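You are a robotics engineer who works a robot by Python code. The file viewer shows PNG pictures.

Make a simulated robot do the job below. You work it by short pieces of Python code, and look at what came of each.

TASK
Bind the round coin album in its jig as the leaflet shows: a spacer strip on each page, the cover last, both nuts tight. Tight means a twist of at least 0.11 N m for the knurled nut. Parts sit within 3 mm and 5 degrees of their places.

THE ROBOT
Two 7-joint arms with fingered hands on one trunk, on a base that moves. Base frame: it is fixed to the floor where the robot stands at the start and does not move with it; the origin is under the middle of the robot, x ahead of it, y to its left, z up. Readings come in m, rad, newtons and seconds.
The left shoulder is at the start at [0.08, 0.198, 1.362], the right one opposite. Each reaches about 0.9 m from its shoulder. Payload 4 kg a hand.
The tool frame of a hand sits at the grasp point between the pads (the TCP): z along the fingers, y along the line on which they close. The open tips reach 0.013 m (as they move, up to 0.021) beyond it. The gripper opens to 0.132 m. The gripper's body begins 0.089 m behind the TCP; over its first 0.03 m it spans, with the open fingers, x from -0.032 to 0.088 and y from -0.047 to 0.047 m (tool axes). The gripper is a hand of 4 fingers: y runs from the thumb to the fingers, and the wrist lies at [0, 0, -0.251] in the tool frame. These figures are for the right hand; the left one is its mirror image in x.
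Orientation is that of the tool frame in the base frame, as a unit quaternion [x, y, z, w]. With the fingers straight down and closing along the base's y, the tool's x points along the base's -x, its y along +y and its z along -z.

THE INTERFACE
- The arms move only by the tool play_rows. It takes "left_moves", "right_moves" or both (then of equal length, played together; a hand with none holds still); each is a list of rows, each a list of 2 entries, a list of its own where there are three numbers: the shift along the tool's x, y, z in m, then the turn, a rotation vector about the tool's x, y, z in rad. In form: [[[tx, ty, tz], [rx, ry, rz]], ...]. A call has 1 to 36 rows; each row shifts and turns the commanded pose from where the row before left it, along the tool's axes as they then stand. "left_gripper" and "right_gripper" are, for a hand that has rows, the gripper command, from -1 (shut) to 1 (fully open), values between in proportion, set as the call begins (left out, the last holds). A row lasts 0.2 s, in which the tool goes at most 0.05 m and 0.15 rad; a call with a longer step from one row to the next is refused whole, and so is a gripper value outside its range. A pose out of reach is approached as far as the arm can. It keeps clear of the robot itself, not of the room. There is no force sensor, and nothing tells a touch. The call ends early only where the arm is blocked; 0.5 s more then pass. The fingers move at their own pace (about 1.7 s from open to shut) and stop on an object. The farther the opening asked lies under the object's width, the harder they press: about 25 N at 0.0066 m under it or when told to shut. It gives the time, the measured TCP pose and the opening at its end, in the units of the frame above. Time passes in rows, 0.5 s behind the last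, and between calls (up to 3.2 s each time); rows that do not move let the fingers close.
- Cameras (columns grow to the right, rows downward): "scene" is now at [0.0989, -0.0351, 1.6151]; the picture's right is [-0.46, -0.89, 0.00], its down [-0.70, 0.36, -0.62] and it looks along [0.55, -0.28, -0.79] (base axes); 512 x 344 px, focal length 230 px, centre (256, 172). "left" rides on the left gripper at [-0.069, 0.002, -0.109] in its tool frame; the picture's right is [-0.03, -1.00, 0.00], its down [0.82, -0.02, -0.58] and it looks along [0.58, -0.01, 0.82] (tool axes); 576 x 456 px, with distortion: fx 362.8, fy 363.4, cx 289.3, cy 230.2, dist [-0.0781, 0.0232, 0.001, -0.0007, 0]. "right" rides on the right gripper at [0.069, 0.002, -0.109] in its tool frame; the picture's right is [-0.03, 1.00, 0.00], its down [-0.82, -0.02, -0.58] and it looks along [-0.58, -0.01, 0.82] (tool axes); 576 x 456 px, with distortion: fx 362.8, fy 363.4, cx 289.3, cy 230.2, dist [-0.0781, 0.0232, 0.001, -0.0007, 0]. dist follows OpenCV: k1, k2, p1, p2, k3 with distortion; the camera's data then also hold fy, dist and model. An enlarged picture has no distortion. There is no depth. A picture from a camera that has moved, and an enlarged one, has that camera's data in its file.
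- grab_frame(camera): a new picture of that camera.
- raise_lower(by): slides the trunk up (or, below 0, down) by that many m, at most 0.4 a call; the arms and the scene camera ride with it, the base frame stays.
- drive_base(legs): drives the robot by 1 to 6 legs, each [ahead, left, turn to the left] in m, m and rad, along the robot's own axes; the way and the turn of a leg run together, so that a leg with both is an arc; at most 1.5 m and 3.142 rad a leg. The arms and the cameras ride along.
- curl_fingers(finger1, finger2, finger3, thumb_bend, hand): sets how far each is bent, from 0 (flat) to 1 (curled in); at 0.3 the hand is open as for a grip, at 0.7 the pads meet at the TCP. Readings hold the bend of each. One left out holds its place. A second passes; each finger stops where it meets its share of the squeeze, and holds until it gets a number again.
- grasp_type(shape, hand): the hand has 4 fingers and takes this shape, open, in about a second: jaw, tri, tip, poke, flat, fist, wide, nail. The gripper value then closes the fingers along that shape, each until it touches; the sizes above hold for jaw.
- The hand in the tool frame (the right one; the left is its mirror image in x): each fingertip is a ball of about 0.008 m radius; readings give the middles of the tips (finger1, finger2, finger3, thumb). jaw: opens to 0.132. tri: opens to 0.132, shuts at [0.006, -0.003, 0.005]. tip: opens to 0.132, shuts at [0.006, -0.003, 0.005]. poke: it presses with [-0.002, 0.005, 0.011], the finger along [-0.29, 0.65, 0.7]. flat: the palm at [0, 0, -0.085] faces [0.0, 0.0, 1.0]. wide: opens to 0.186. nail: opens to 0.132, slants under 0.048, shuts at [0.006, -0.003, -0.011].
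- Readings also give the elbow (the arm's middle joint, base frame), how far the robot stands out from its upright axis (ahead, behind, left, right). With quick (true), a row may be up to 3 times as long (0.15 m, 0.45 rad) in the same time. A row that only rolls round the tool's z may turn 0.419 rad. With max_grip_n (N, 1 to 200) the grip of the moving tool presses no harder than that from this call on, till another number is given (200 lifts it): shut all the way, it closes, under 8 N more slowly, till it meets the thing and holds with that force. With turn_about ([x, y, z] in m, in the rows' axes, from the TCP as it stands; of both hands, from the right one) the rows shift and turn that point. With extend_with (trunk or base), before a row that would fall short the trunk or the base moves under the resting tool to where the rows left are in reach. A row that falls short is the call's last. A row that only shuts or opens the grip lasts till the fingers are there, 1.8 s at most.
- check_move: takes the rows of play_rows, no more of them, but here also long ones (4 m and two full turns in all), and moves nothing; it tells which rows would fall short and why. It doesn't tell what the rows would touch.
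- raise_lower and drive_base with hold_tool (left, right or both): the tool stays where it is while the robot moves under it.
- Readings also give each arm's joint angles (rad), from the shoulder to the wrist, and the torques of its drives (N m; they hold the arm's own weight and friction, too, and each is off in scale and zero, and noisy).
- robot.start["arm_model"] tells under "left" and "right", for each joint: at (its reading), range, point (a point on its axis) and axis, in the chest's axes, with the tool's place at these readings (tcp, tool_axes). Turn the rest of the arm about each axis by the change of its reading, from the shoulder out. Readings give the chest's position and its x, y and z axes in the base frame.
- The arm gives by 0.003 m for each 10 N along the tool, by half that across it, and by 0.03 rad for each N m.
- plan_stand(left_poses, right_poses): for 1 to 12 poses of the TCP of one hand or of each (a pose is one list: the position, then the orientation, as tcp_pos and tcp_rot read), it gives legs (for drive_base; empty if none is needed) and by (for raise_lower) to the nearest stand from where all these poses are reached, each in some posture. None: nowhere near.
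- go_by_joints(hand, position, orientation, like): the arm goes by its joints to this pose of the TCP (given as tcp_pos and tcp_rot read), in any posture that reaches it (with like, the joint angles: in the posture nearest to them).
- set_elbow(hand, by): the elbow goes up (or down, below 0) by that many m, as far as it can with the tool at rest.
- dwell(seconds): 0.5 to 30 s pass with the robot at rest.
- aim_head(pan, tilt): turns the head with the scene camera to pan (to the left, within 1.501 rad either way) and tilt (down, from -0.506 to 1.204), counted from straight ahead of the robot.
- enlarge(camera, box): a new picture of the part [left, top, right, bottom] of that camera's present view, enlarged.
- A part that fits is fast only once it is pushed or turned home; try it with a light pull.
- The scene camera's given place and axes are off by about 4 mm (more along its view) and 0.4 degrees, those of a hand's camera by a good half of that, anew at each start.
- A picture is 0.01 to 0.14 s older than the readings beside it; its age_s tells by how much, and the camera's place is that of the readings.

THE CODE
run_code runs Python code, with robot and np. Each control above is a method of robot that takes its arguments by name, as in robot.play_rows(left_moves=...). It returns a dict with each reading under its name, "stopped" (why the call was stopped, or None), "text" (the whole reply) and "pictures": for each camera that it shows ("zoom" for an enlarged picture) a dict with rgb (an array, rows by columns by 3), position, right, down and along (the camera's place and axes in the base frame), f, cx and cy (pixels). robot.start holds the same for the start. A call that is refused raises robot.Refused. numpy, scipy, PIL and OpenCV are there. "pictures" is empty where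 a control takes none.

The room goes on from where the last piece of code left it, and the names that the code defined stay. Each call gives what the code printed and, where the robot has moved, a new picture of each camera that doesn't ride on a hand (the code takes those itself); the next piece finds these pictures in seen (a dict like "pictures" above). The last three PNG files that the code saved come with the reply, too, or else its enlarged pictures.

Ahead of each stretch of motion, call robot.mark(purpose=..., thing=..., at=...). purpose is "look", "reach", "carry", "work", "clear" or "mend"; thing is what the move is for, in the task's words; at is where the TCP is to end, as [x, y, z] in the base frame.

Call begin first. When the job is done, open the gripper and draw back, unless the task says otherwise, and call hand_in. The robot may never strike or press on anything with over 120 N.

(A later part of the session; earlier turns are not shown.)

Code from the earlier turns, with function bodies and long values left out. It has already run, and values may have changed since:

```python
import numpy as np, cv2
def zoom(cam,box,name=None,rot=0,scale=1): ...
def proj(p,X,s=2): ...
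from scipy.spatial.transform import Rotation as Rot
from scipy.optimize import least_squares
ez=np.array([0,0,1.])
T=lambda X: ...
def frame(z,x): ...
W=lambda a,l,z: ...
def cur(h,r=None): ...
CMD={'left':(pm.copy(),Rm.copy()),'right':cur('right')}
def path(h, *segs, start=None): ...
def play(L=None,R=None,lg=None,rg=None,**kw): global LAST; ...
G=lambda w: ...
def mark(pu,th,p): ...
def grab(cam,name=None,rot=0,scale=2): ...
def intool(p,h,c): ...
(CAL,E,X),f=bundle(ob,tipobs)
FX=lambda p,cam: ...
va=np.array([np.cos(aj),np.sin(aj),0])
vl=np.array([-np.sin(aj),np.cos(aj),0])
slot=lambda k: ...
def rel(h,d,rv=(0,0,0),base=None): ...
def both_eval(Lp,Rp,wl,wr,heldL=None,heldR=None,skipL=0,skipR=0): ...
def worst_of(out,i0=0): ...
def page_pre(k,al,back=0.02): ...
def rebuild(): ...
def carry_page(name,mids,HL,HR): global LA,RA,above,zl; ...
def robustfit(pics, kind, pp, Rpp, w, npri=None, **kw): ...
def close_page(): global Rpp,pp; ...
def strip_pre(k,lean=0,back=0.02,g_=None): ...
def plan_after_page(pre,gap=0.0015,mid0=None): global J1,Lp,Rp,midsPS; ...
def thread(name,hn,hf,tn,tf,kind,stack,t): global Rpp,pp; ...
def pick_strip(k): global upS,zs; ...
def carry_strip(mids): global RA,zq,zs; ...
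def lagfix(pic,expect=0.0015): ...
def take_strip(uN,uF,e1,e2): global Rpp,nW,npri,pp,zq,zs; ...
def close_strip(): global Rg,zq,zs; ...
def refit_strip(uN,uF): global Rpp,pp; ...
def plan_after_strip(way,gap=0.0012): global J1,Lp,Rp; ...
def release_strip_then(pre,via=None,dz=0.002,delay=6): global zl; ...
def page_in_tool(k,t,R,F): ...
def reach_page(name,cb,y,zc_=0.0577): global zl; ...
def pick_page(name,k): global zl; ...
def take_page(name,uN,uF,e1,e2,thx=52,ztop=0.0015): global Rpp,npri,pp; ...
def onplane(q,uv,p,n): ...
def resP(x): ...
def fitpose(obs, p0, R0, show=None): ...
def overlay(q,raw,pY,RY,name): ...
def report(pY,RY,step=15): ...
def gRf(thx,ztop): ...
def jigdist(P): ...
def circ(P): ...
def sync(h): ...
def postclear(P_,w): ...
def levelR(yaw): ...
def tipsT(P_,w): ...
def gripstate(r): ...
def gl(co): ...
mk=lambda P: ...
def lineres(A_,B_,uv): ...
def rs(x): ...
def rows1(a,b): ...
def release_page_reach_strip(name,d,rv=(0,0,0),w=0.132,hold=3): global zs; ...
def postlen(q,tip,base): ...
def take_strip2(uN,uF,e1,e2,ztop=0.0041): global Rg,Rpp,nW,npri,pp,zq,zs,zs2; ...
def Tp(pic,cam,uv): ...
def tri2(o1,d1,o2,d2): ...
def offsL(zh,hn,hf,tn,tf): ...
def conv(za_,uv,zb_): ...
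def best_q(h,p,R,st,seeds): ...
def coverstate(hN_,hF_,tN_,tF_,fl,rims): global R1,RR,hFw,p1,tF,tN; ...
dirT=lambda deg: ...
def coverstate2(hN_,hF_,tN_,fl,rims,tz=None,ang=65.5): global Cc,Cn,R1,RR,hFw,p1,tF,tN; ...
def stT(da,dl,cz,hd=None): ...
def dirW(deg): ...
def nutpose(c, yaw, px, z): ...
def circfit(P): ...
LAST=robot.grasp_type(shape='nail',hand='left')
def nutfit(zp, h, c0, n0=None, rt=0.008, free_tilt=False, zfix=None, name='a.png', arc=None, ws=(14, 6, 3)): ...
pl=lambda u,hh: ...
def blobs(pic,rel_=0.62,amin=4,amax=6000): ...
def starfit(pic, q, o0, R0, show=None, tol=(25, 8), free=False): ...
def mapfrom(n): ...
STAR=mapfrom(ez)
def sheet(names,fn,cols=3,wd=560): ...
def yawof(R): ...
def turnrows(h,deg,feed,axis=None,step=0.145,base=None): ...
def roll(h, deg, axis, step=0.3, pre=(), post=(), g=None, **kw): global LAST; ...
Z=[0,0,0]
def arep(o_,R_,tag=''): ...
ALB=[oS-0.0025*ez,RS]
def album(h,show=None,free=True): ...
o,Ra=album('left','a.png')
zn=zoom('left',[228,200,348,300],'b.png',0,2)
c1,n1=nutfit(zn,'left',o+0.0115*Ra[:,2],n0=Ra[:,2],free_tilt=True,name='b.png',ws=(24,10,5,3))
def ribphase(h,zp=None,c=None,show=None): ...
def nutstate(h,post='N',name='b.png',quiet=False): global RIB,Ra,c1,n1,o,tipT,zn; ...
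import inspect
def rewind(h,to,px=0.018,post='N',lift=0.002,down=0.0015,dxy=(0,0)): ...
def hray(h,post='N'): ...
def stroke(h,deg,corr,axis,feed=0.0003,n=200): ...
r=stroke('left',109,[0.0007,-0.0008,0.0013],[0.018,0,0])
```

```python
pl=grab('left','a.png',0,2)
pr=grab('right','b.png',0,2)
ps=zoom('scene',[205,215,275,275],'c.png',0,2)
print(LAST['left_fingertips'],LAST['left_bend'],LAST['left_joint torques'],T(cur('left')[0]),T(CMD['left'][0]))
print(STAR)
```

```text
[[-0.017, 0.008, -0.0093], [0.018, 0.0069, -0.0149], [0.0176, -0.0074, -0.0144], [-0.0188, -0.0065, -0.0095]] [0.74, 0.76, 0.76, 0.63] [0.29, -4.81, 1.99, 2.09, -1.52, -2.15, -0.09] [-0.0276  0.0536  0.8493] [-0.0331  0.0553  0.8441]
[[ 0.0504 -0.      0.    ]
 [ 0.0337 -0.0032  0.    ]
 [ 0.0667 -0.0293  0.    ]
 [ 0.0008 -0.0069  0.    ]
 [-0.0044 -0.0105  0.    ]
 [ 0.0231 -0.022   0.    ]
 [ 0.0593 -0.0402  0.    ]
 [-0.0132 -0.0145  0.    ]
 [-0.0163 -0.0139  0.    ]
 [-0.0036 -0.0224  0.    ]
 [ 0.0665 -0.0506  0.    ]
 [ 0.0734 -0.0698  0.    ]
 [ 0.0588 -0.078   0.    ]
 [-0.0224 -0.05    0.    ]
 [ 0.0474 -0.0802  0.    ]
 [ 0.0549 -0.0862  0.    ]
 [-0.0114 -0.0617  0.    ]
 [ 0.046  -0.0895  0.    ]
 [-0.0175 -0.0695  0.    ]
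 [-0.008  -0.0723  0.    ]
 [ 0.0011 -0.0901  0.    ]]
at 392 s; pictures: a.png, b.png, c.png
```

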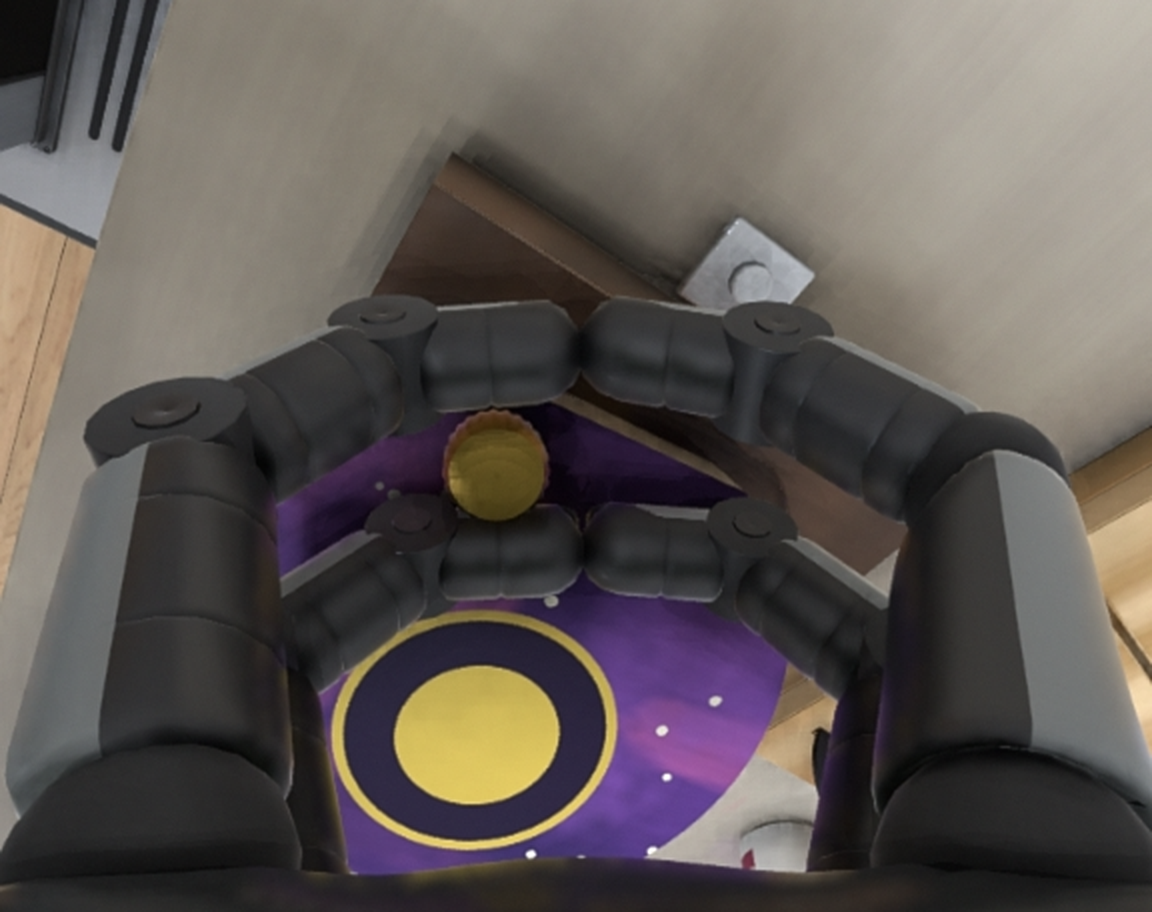

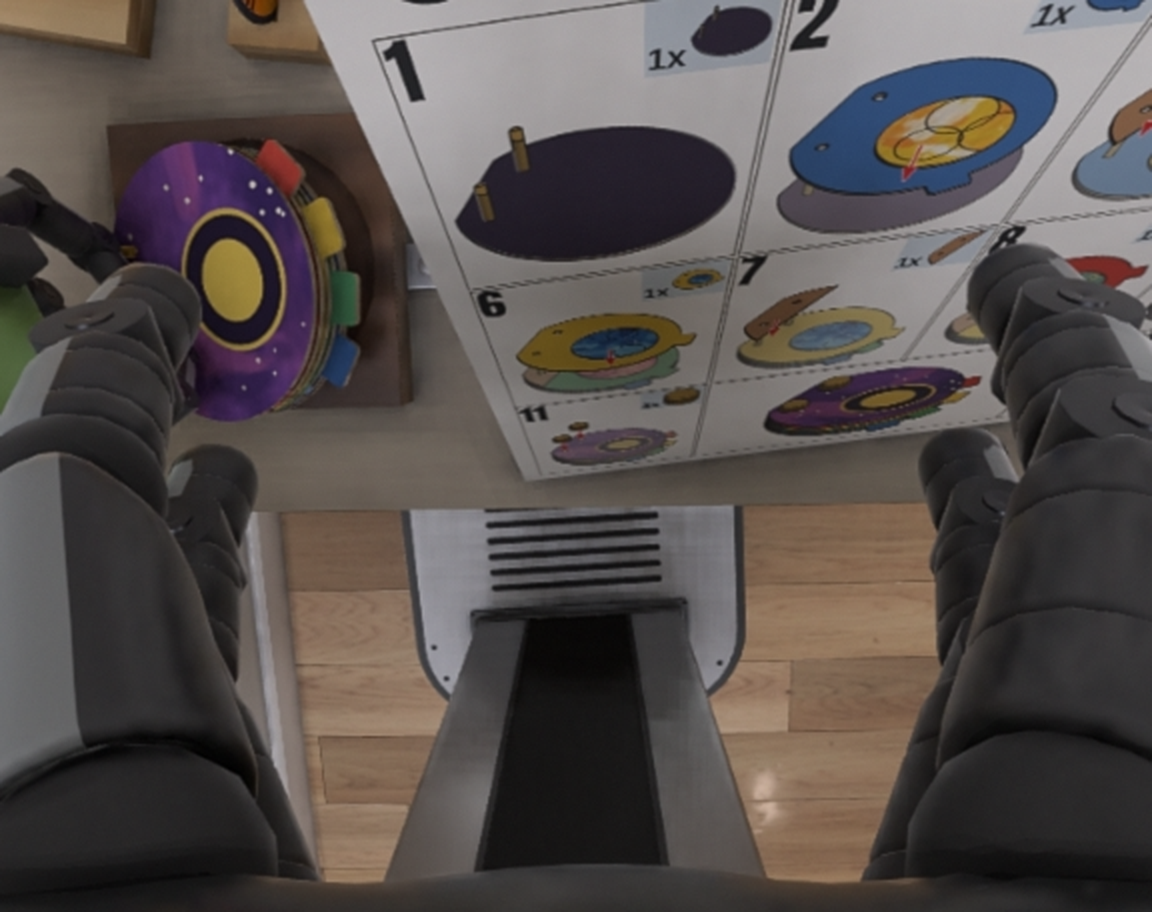

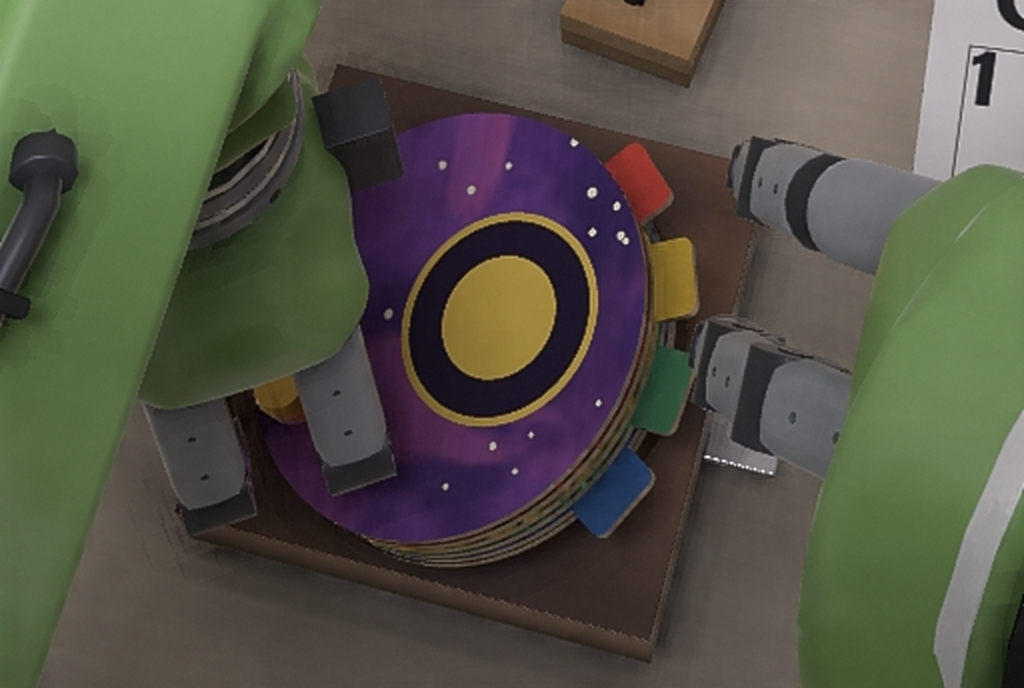

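```python
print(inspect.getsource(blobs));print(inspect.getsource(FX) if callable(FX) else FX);print(CAL.keys())
R_seat=frame(ez,dirW(1.7)) 
print(R_seat, dirW(1.7))
o_seat=W(-0.0238,0.0397,0.847)
qs=FX(ps,'scene') if FX.__code__.co_argcount>1 else FX(ps)
U=proj(qs,o_seat+STAR@R_seat.T)
print(np.round(U))
```

```text
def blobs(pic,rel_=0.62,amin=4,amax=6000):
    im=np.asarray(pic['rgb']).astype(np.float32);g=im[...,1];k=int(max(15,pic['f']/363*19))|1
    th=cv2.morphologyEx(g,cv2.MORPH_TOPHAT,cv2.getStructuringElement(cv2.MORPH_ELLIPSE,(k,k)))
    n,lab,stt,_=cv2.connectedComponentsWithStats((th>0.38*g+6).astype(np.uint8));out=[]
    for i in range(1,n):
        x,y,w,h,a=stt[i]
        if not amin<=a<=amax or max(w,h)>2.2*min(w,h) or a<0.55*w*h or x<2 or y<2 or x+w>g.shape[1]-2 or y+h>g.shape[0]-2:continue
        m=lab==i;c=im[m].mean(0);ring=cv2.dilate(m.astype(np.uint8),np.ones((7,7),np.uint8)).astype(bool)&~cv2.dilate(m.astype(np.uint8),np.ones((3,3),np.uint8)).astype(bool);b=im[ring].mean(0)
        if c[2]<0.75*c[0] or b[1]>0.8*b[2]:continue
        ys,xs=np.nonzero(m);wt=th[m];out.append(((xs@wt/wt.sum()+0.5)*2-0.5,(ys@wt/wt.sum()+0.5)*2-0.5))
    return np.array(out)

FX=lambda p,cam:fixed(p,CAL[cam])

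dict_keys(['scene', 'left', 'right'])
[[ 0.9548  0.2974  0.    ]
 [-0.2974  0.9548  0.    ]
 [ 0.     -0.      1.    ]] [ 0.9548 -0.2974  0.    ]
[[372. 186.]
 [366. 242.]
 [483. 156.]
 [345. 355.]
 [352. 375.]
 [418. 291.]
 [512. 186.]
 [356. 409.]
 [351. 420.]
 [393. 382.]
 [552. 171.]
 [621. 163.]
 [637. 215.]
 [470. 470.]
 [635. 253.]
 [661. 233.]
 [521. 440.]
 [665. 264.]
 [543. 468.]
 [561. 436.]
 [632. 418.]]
at 392 s; pictures: none, as the robot has not moved
```

```python
idx=[2,6,10,11,12,15,14,17,5,20,19,16,18,13]
aft=np.array([(442,165),(471,190),(508,166),(574,143),(591,192),(616,206),(592,232),(625,240),(388,314),(598,403),(531,435),(493,446),(515,471),(445,487)],float)
bef=np.array([(487,150),(516,182),(557,167),(626,158),(642,211),(667,230),(640,250),(670,259),(422,285),(637,415),(566,433),(526,436),(548,465),(474,466)],float)
def pnp(q,idx,uv,o0,R0):
    F=lambda x:(o0+x[:3],R0@Rot.from_rotvec(x[3:]).as_matrix())
    f=least_squares(lambda x:(proj(q,F(x)[0]+STAR[idx]@F(x)[1].T)-uv).ravel(),np.array([0,0,0,-0.2,0,0.]),loss='soft_l1',x_scale=[.001]*3+[.01]*3);print('rms',np.sqrt((f.fun**2).mean()).round(2));return F(f.x)
ob,Rb_=pnp(qs,idx,bef,o_seat,R_seat);arep(ob,Rb_,'before')
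oa,Ra_=pnp(qs,idx,aft,o_seat,R_seat);arep(oa,Ra_,'after')
oa2,Ra2,_=starfit(ps,qs,oa,Ra_,'a.png',tol=(3,1.5),free=True);arep(oa2,Ra2,'after2')
ALB[:]=[oa2,Ra2]
o,Ra=album('left','b.png',free=True);print(np.round(o*1e3,1));print(np.round(Ra,3))
```

```text
rms 0.54
before near post base [-0.0244  0.0379  0.8543] centre [-0.0012 -0.0015  0.8535] yaw 1.64 n (a,l) deg [ 0.46 -0.99]
rms 0.74
after near post base [-0.039   0.0394  0.8553] centre [-0.0139  0.0043  0.8704] yaw 5.99 n (a,l) deg [-4.65 19.63]
stars 9 rms 0.1 corr mm [ 0.2  0.  -0.1] deg [-0.14  0.06 -0.04]
after2 near post base [-0.0388  0.0395  0.8552] centre [-0.0138  0.0044  0.8703] yaw 5.92 n (a,l) deg [-4.6  19.77]
stars 7 rms 1.54 corr mm [ 1.2 -0.9  4.8] deg [-0.16  0.09  0.22]
 near post base [-0.0374  0.0389  0.8504] centre [-0.0122  0.004   0.8655] yaw 6.1 n (a,l) deg [-4.53 19.93]
[ 7.1 16.2 -1.1]
[[ 0.449 -0.831 -0.328]
 [-0.893 -0.433 -0.125]
 [-0.038  0.349 -0.936]]
at 392 s; pictures: a.png, b.png
```

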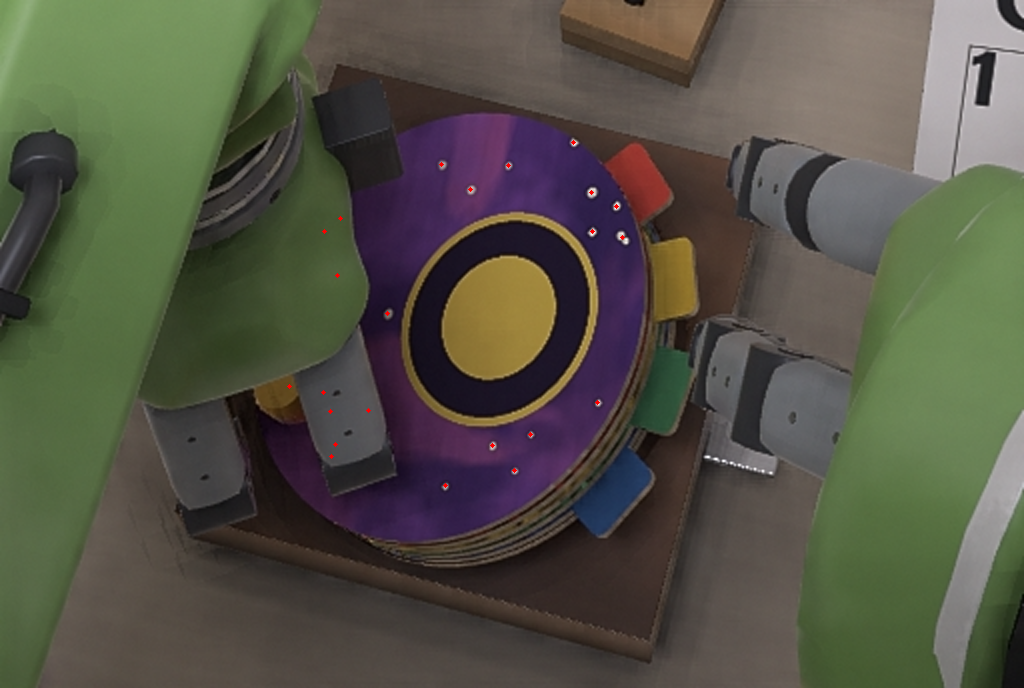

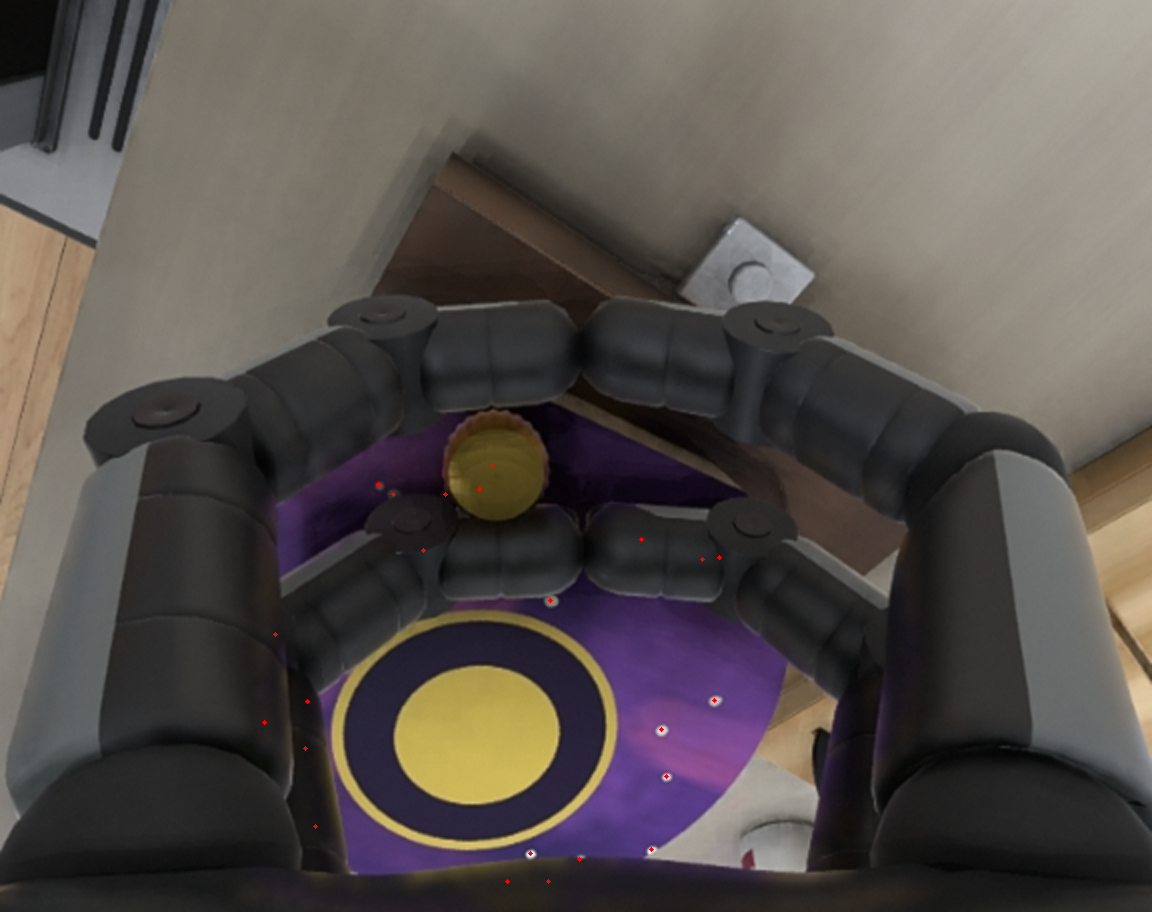

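```python
A,RA=cur('left');Rc=CMD['left'][1];C=CMD['left'][0]
dv=lambda a,l,z:a*va+l*vl+z*ez
ps_=[((A+C)/2,Rc)]+[(A+dv(*d),Rc) for d in [(0,0,0.001),(0.0005,-0.0025,0.0025),(0.001,-0.005,0.0035),(0.0015,-0.0075,0.004),(0.002,-0.010,0.0045),(0.002,-0.0125,0.005),(0.002,-0.015,0.007),(0.002,-0.016,0.011)]]
mark('mend','coin album',ps_[-1][0]);r=play(L=ps_)
print(r['left_fingertips'],r['left_joint torques'])
ps=zoom('scene',[205,215,275,275],'a.png',0,2);grab('left','b.png',0,2);grab('right','c.png',0,2);
```

```text
left T [-0.0249  0.0378  0.8621] err mm [ 0.7 -0.1  1.8] deg [-0.16 -0.02 -0.19] w 0.0002 q [-0.131, -0.894, 1.155, 1.529, 0.806, -2.243, -1.681]
t 393.8 chest [0.2207, -0.0782, 1.3396]
[[-0.0183, 0.0057, -0.0122], [0.0183, 0.0033, -0.0156], [0.0175, -0.0035, -0.0155], [-0.018, -0.0028, -0.0122]] [0.16, 1.34, 7.43, 6.53, 0.05, -0.17, 0.21]
at 394 s; pictures: scene, a.png, b.png, c.png
```

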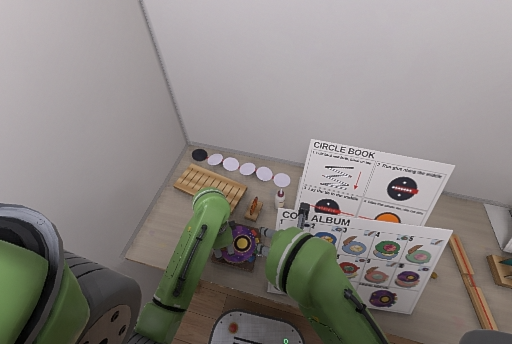

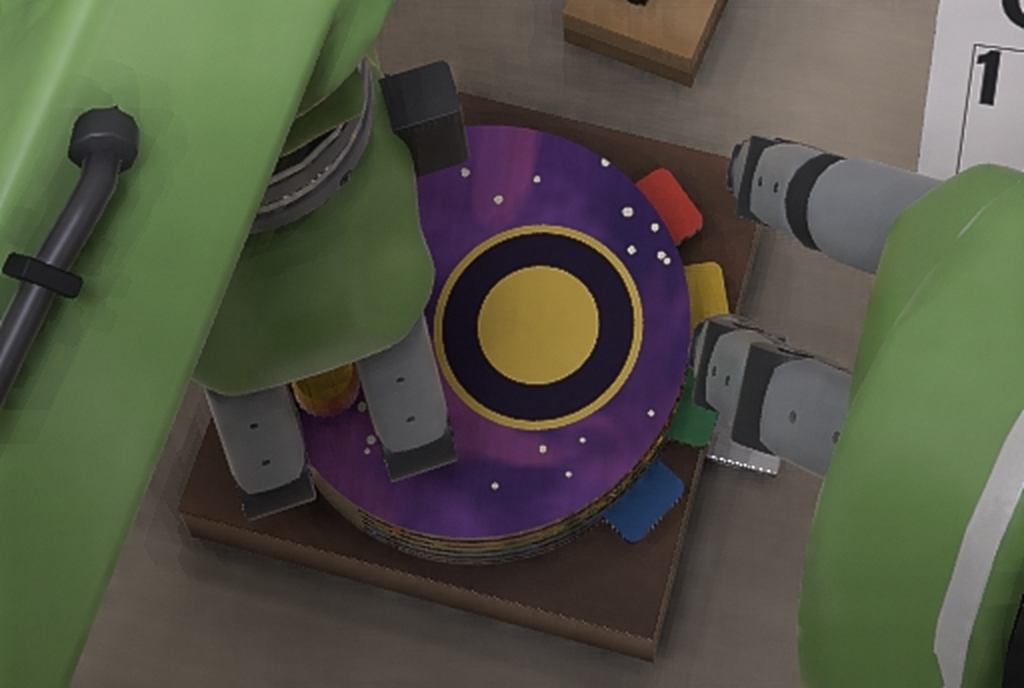

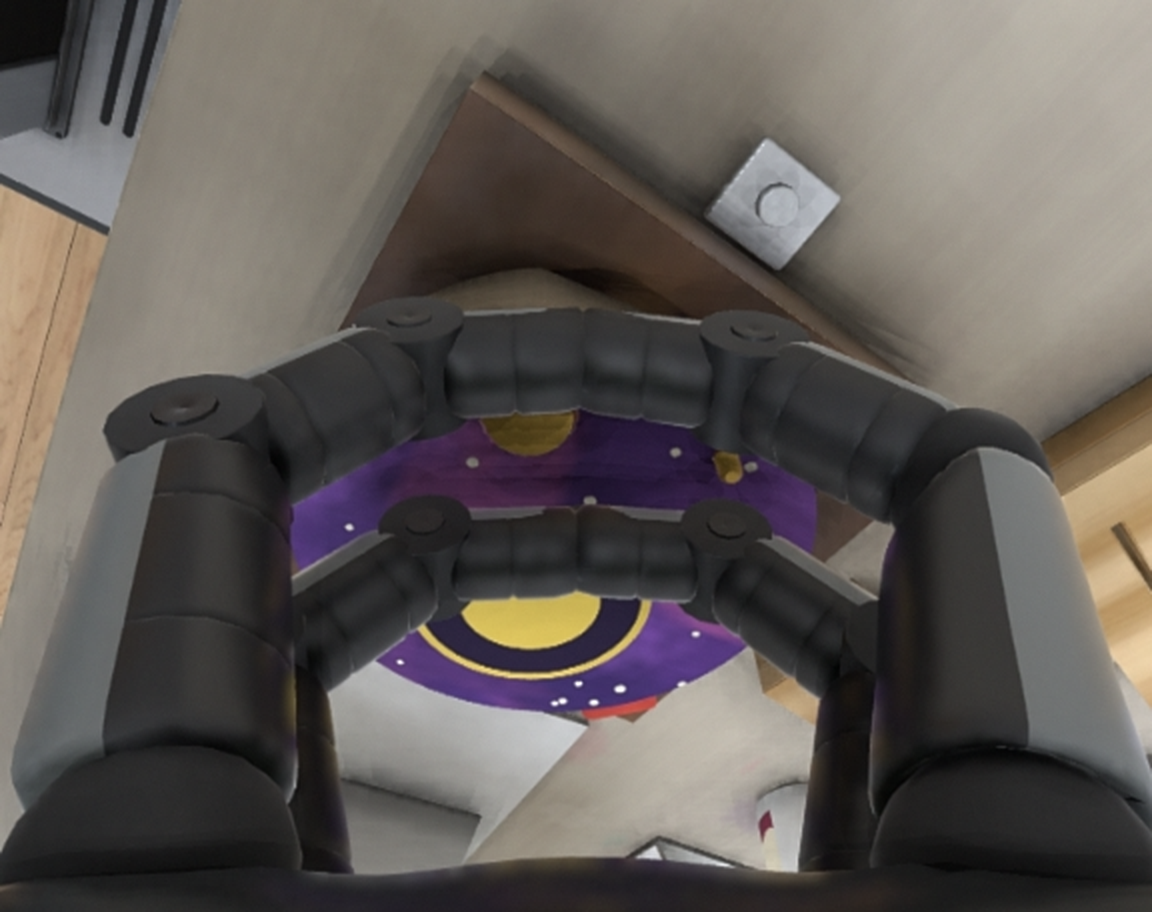

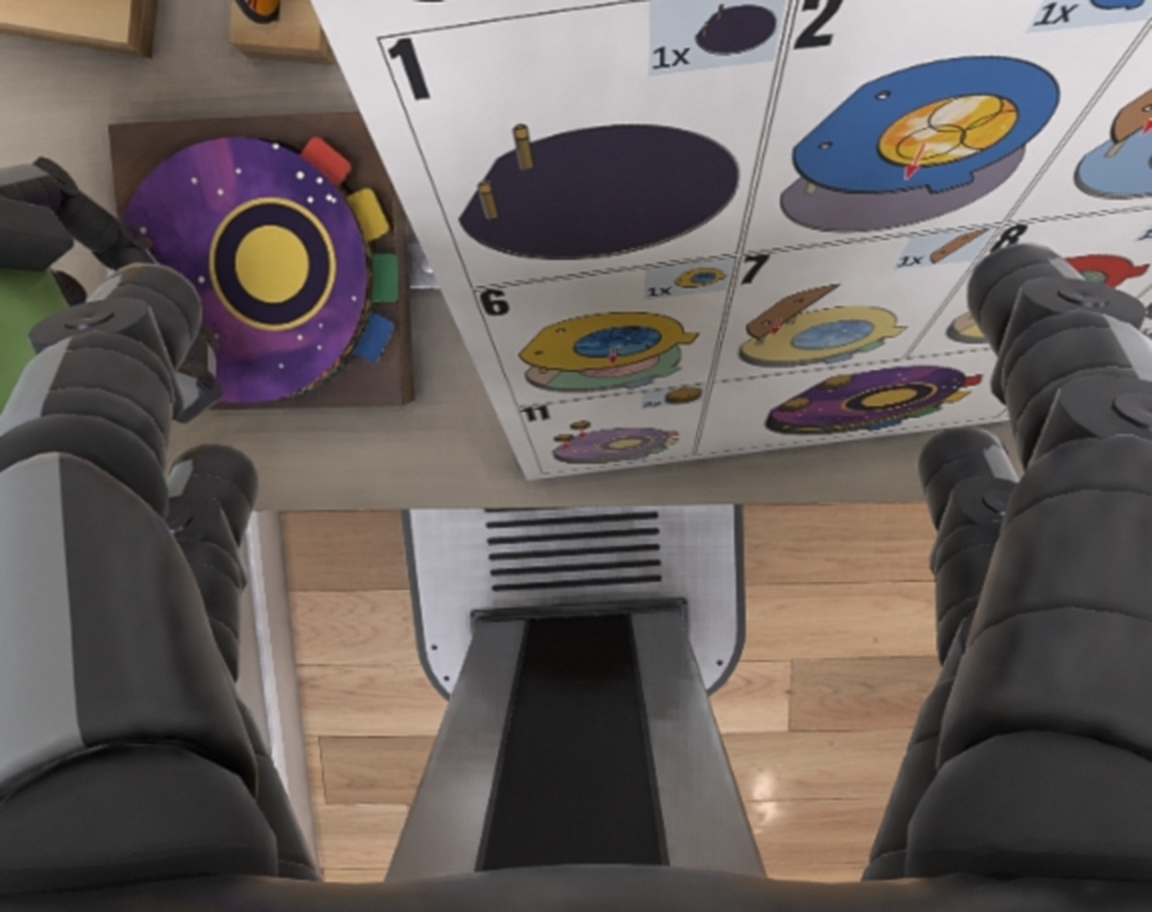

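```python
def scenefit(o0,R0,name=None,tol=(7,3,1.5)):
    p=zoom('scene',[205,215,275,275]);q=FX(p,'scene');o_,R_,_=starfit(p,q,o0,R0,name,tol=tol,free=True);arep(o_,R_,'scene');return o_,R_
qs=FX(ps,'scene')
now=np.array([(465,173),(498,199),(537,179),(605,162),(627,212),(655,227),(632,250),(667,261),(651,413),(582,440),(543,449),(569,474),(495,486)],float)
on,Rn=pnp(qs,[2,6,10,11,12,15,14,17,20,19,16,18,13],now,o_seat,R_seat);arep(on,Rn,'now')
on,Rn=scenefit(on,Rn,'a.png',(3,1.5))
ALB[:]=[on+ (o_seat-ob),Rn]
o,Ra=album('left','b.png',free=True);print(np.round(o*1e3,1));print(np.round(Ra,3))
```

```text
rms 1.04
now near post base [-0.0371  0.0333  0.8591] centre [-0.0089 -0.0026  0.8579] yaw 9.37 n (a,l) deg [ 2.35 -0.04]
stars 10 rms 0.11 corr mm [ 0.9  0.1 -2.1] deg [ 0.04 -0.24 -0.  ]
scene near post base [-0.0363  0.0337  0.857 ] centre [-0.0081 -0.0022  0.8558] yaw 9.36 n (a,l) deg [ 2.13 -0.12]
stars 10 rms 0.34 corr mm [ 2.3 -0.6 -1.3] deg [-0.56  0.02 -0.07]
 near post base [-0.0339  0.0339  0.8509] centre [-0.0058 -0.002   0.8501] yaw 9.29 n (a,l) deg [2.05 0.44]
[-1.7  9.7 11.2]
[[ 0.399 -0.917  0.016]
 [-0.916 -0.399 -0.034]
 [ 0.037 -0.001 -0.999]]
at 394 s; pictures: a.png, b.png
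```

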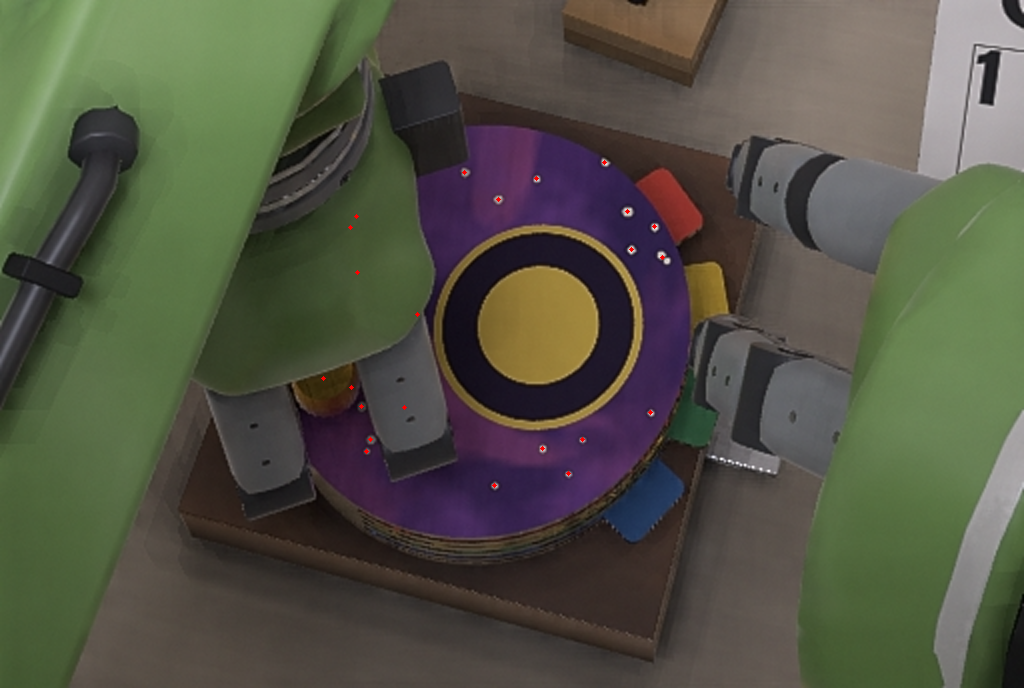

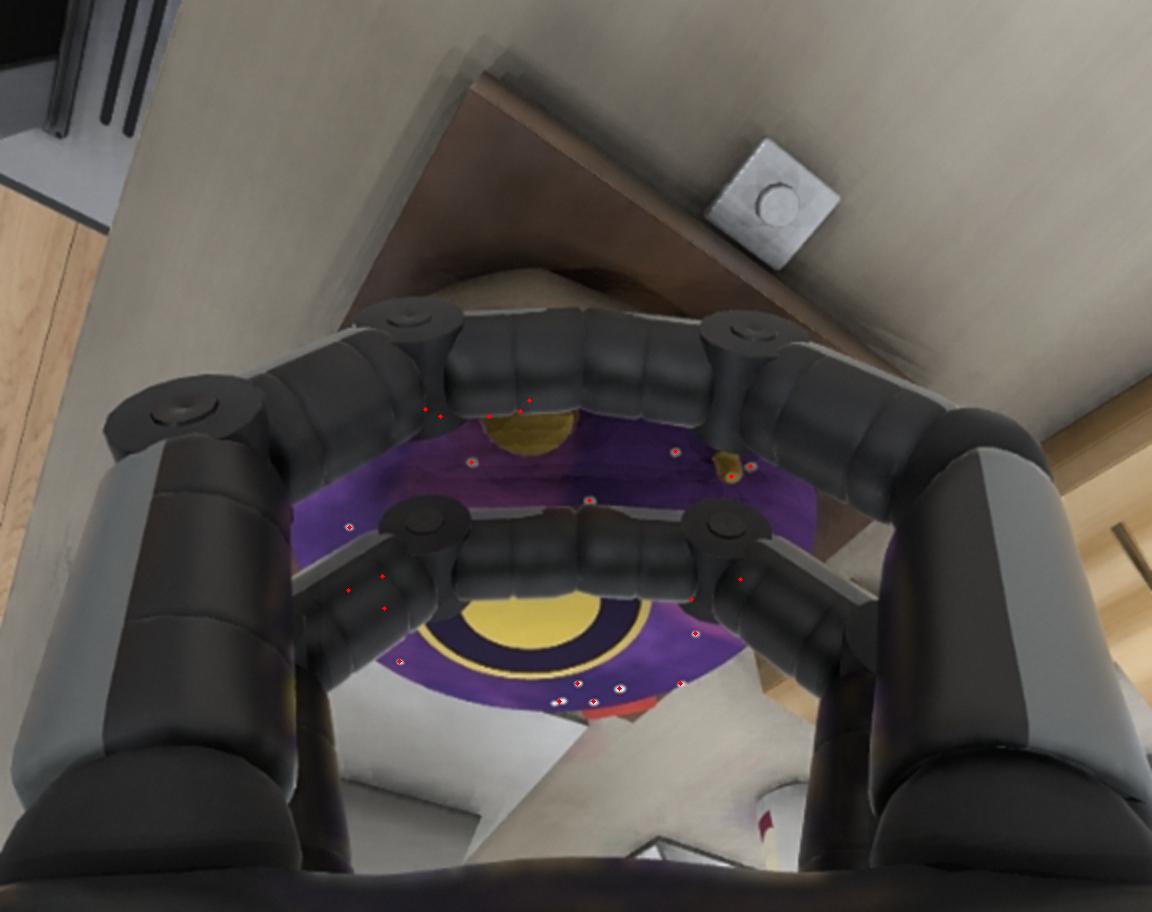

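```python
t,R=cur('left');C,Rc=CMD['left']
# nut position relative to the commanded pose (the camera gives it relative to the tool)
nutw=C+Rc@(o+0.008*Ra[:,2]);covz=(C+Rc@o)[2];print(T(nutw),covz)
c0=C+0.018*Rc[:,0];y0=yawof(Rc);zg=covz+0.0005
way=[]
for s,z in [(0.08,C[2]+0.004),(0.25,C[2]+0.005),(0.45,C[2]+0.005),(0.65,C[2]+0.005),(0.85,C[2]+0.005),(1,C[2]+0.004)]:
    way.append(nutpose(c0*(1-s)+nutw*s,y0+(20-y0)*s,0.018,z))
way.append(nutpose(nutw,20,0.018,zg))
ps_=path('left',(way[:-1],0.02,0.145),(way[-1:],0.005,0.145));print(len(ps_))
out=both_eval(ps_,[CMD['right']]*len(ps_),0.027,0.132,skipL=99);worst_of(out)
mark('mend','knurled nut',ps_[-1][0]);r=play(L=ps_,lg=G(0.027),max_grip_n=200)
u=nutstate('left');hray('left');print(r['left_fingertips'])
grab('left','a.png',0,2);
```

```text
[-0.0344  0.0338  0.8571] 0.8490842044343568
13
{'Ltable': 0.037, 'Ljig': -0.001, 'Lcol': 0.023}
left T [-0.0504  0.0282  0.8515] err mm [1.  0.2 1.9] deg [-0.23 -0.   -0.31] w 0.0266 q [-0.183, -1.082, 1.29, 1.475, 0.703, -2.07, -0.389]
t 396.8 chest [0.2211, -0.0787, 1.3387]
stars 8 rms 0.38 corr mm [-0.  -0.2  0.8] deg [-0.02 -0.07  0.11]
 near post base [-0.034   0.034   0.8501] centre [-0.0058 -0.0018  0.8494] yaw 9.4 n (a,l) deg [1.98 0.45]
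top [ 18.37   0.19 -10.64] r 8.0 tilt deg [-0.  0.] inl 0.97
nut top in album mm [ 0.58 -0.01 12.05] post in tool [17.39 -0.02  1.38] ribs tool (7.3, 0.052) ribs album 12.0 tq7 0.25
height by ray 12.65 miss [0.   0.12 0.  ]
[[-0.018, 0.0208, -0.0104], [0.0186, 0.0204, -0.0099], [0.0172, -0.0219, -0.0106], [-0.018, -0.022, -0.0111]]
at 397 s; pictures: scene, b.png, a.png
```

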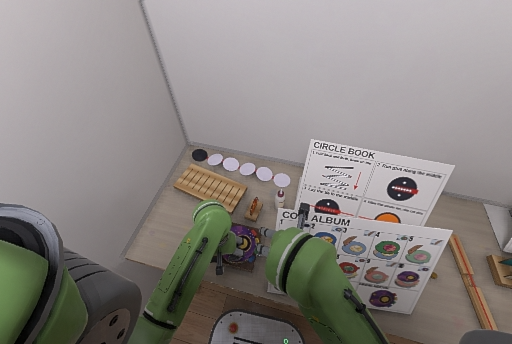

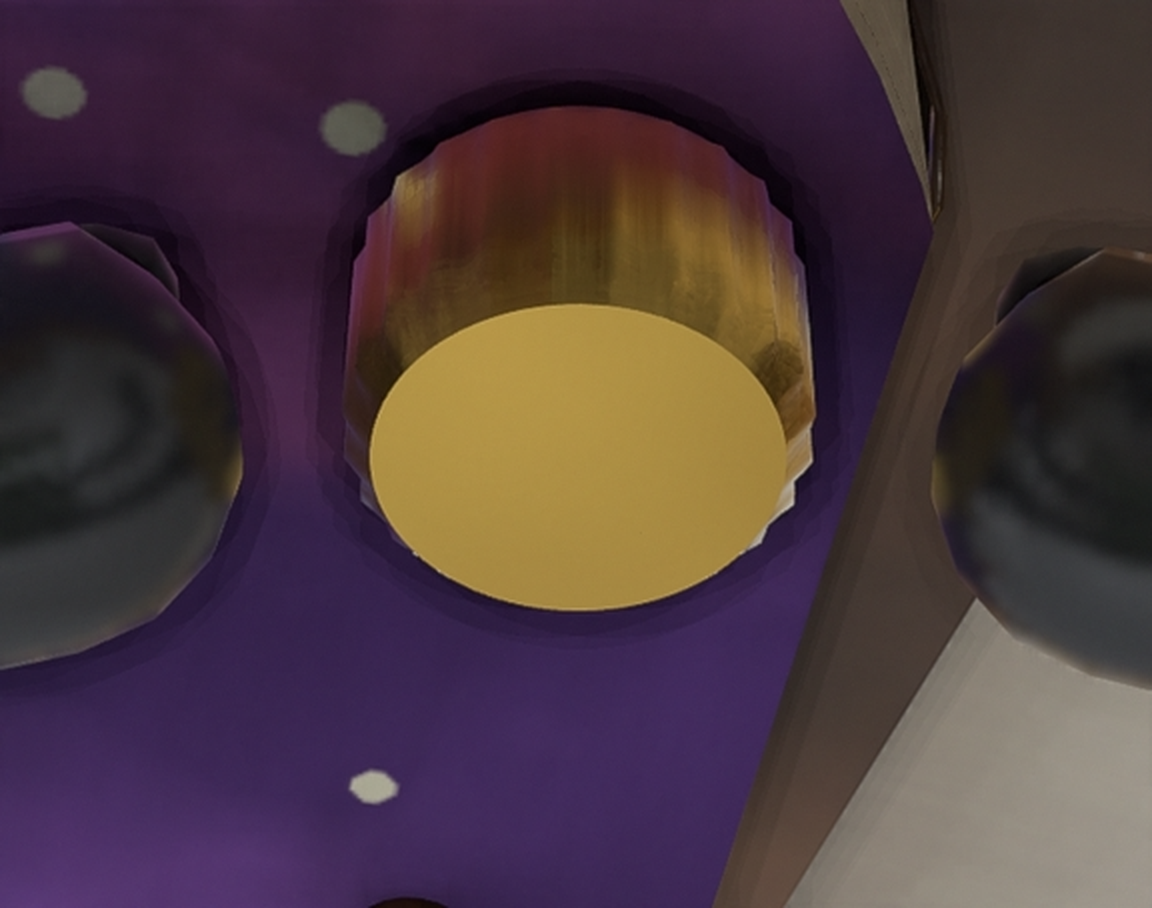

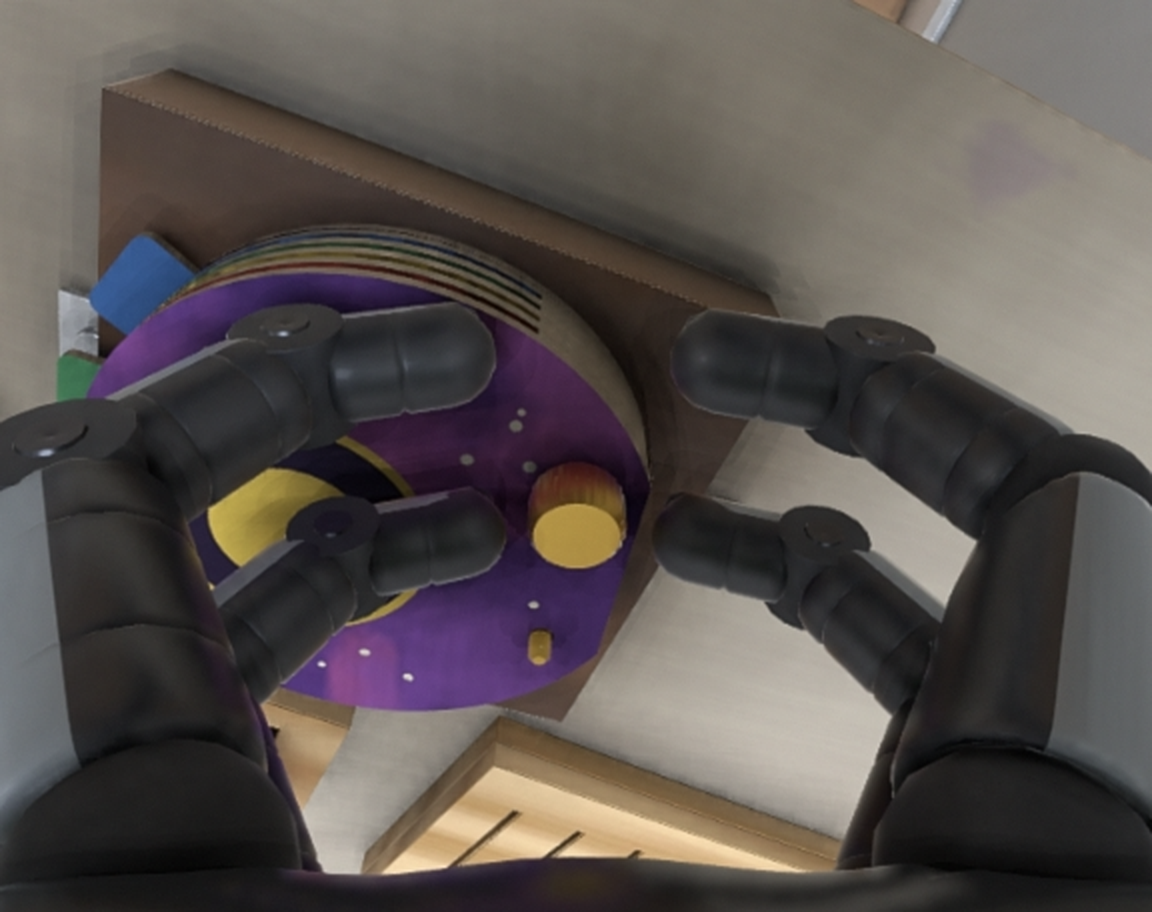

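```python
p=rel('left',[-0.0002,0,0.0025]);mark('mend','coin album',p[0]);play(L=[p])
C,Rc=CMD['left'];c0=C+0.018*Rc[:,0];y0=yawof(Rc)
ps_=[CMD['left']]*4
for s in (0.12,0.3,0.5,0.7,0.88,1):ps_.append(nutpose(c0+s*dv(0.0125,0.0058,0),y0-9.4*s,0.018,C[2]))
ps_.append((ps_[-1][0]-0.0015*ez,ps_[-1][1]))
mark('mend','coin album',ps_[-1][0]);r=play(L=ps_,lg=-1,max_grip_n=8)
ALB[:]=[W(-0.022,0.040,0.8485),frame(ez,dirW(0.5))]
album('left',free=True);u=nutstate('left');hray('left');print(r['left_fingertips'],r['left_joint torques'])
grab('left','a.png',0,2);scenefit(W(-0.023,0.0385,0.853),frame(ez,dirW(0.5)),'c.png');
```

```text
left T [-0.0499  0.0265  0.8468] err mm [ 1.1 -1.5 -0.3] deg [-0.23 -0.12 -0.31] w 0.0266 q [-0.185, -1.077, 1.281, 1.471, 0.698, -2.059, -0.394]
t 397.4 chest [0.221, -0.0787, 1.3386]
left T [-0.0406  0.0376  0.8456] err mm [-0.4  1.5  0. ] deg [-0.33  0.25 -0.09] w 0.003 q [-0.14, -1.019, 1.262, 1.447, 0.716, -2.086, -0.588]
t 401.3 chest [0.2208, -0.0784, 1.3387]
stars 9 rms 0.3 corr mm [-1.2 -1.6  1.3] deg [0.5  0.55 0.76]
 near post base [-0.0235  0.0414  0.8472] centre [-0.0006  0.0019  0.8466] yaw 1.26 n (a,l) deg [ 0.56 -0.49]
stars 9 rms 0.32 corr mm [ 0.  0. -0.] deg [0.01 0.01 0.01]
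 near post base [-0.0235  0.0414  0.8472] centre [-0.0006  0.0019  0.8466] yaw 1.26 n (a,l) deg [ 0.56 -0.5 ]
top [ 18.28  -0.28 -13.48] r 8.0 tilt deg [-0.  0.] inl 0.91
nut top in album mm [ 0.68 -0.01 11.83] post in tool [17.56 -0.6  -1.65] ribs tool (7.8, 0.058) ribs album 13.6 tq7 0.14
height by ray 12.57 miss [0.   0.12 0.  ]
[[-0.0182, 0.003, -0.0127], [0.0185, 0.0145, -0.0111], [0.0175, -0.0146, -0.0107], [-0.0189, -0.0065, -0.0116]] [-0.41, 0.75, 7.71, 6.83, 0.01, 0.26, 0.14]
stars 7 rms 0.09 corr mm [-1.2  2.1  0.1] deg [ 0.07 -0.05  0.33]
scene near post base [-0.0248  0.0401  0.8531] centre [-0.0022  0.0004  0.8531] yaw 0.83 n (a,l) deg [-0.04 -0.07]
at 401 s; pictures: scene, b.png, a.png, c.png
```

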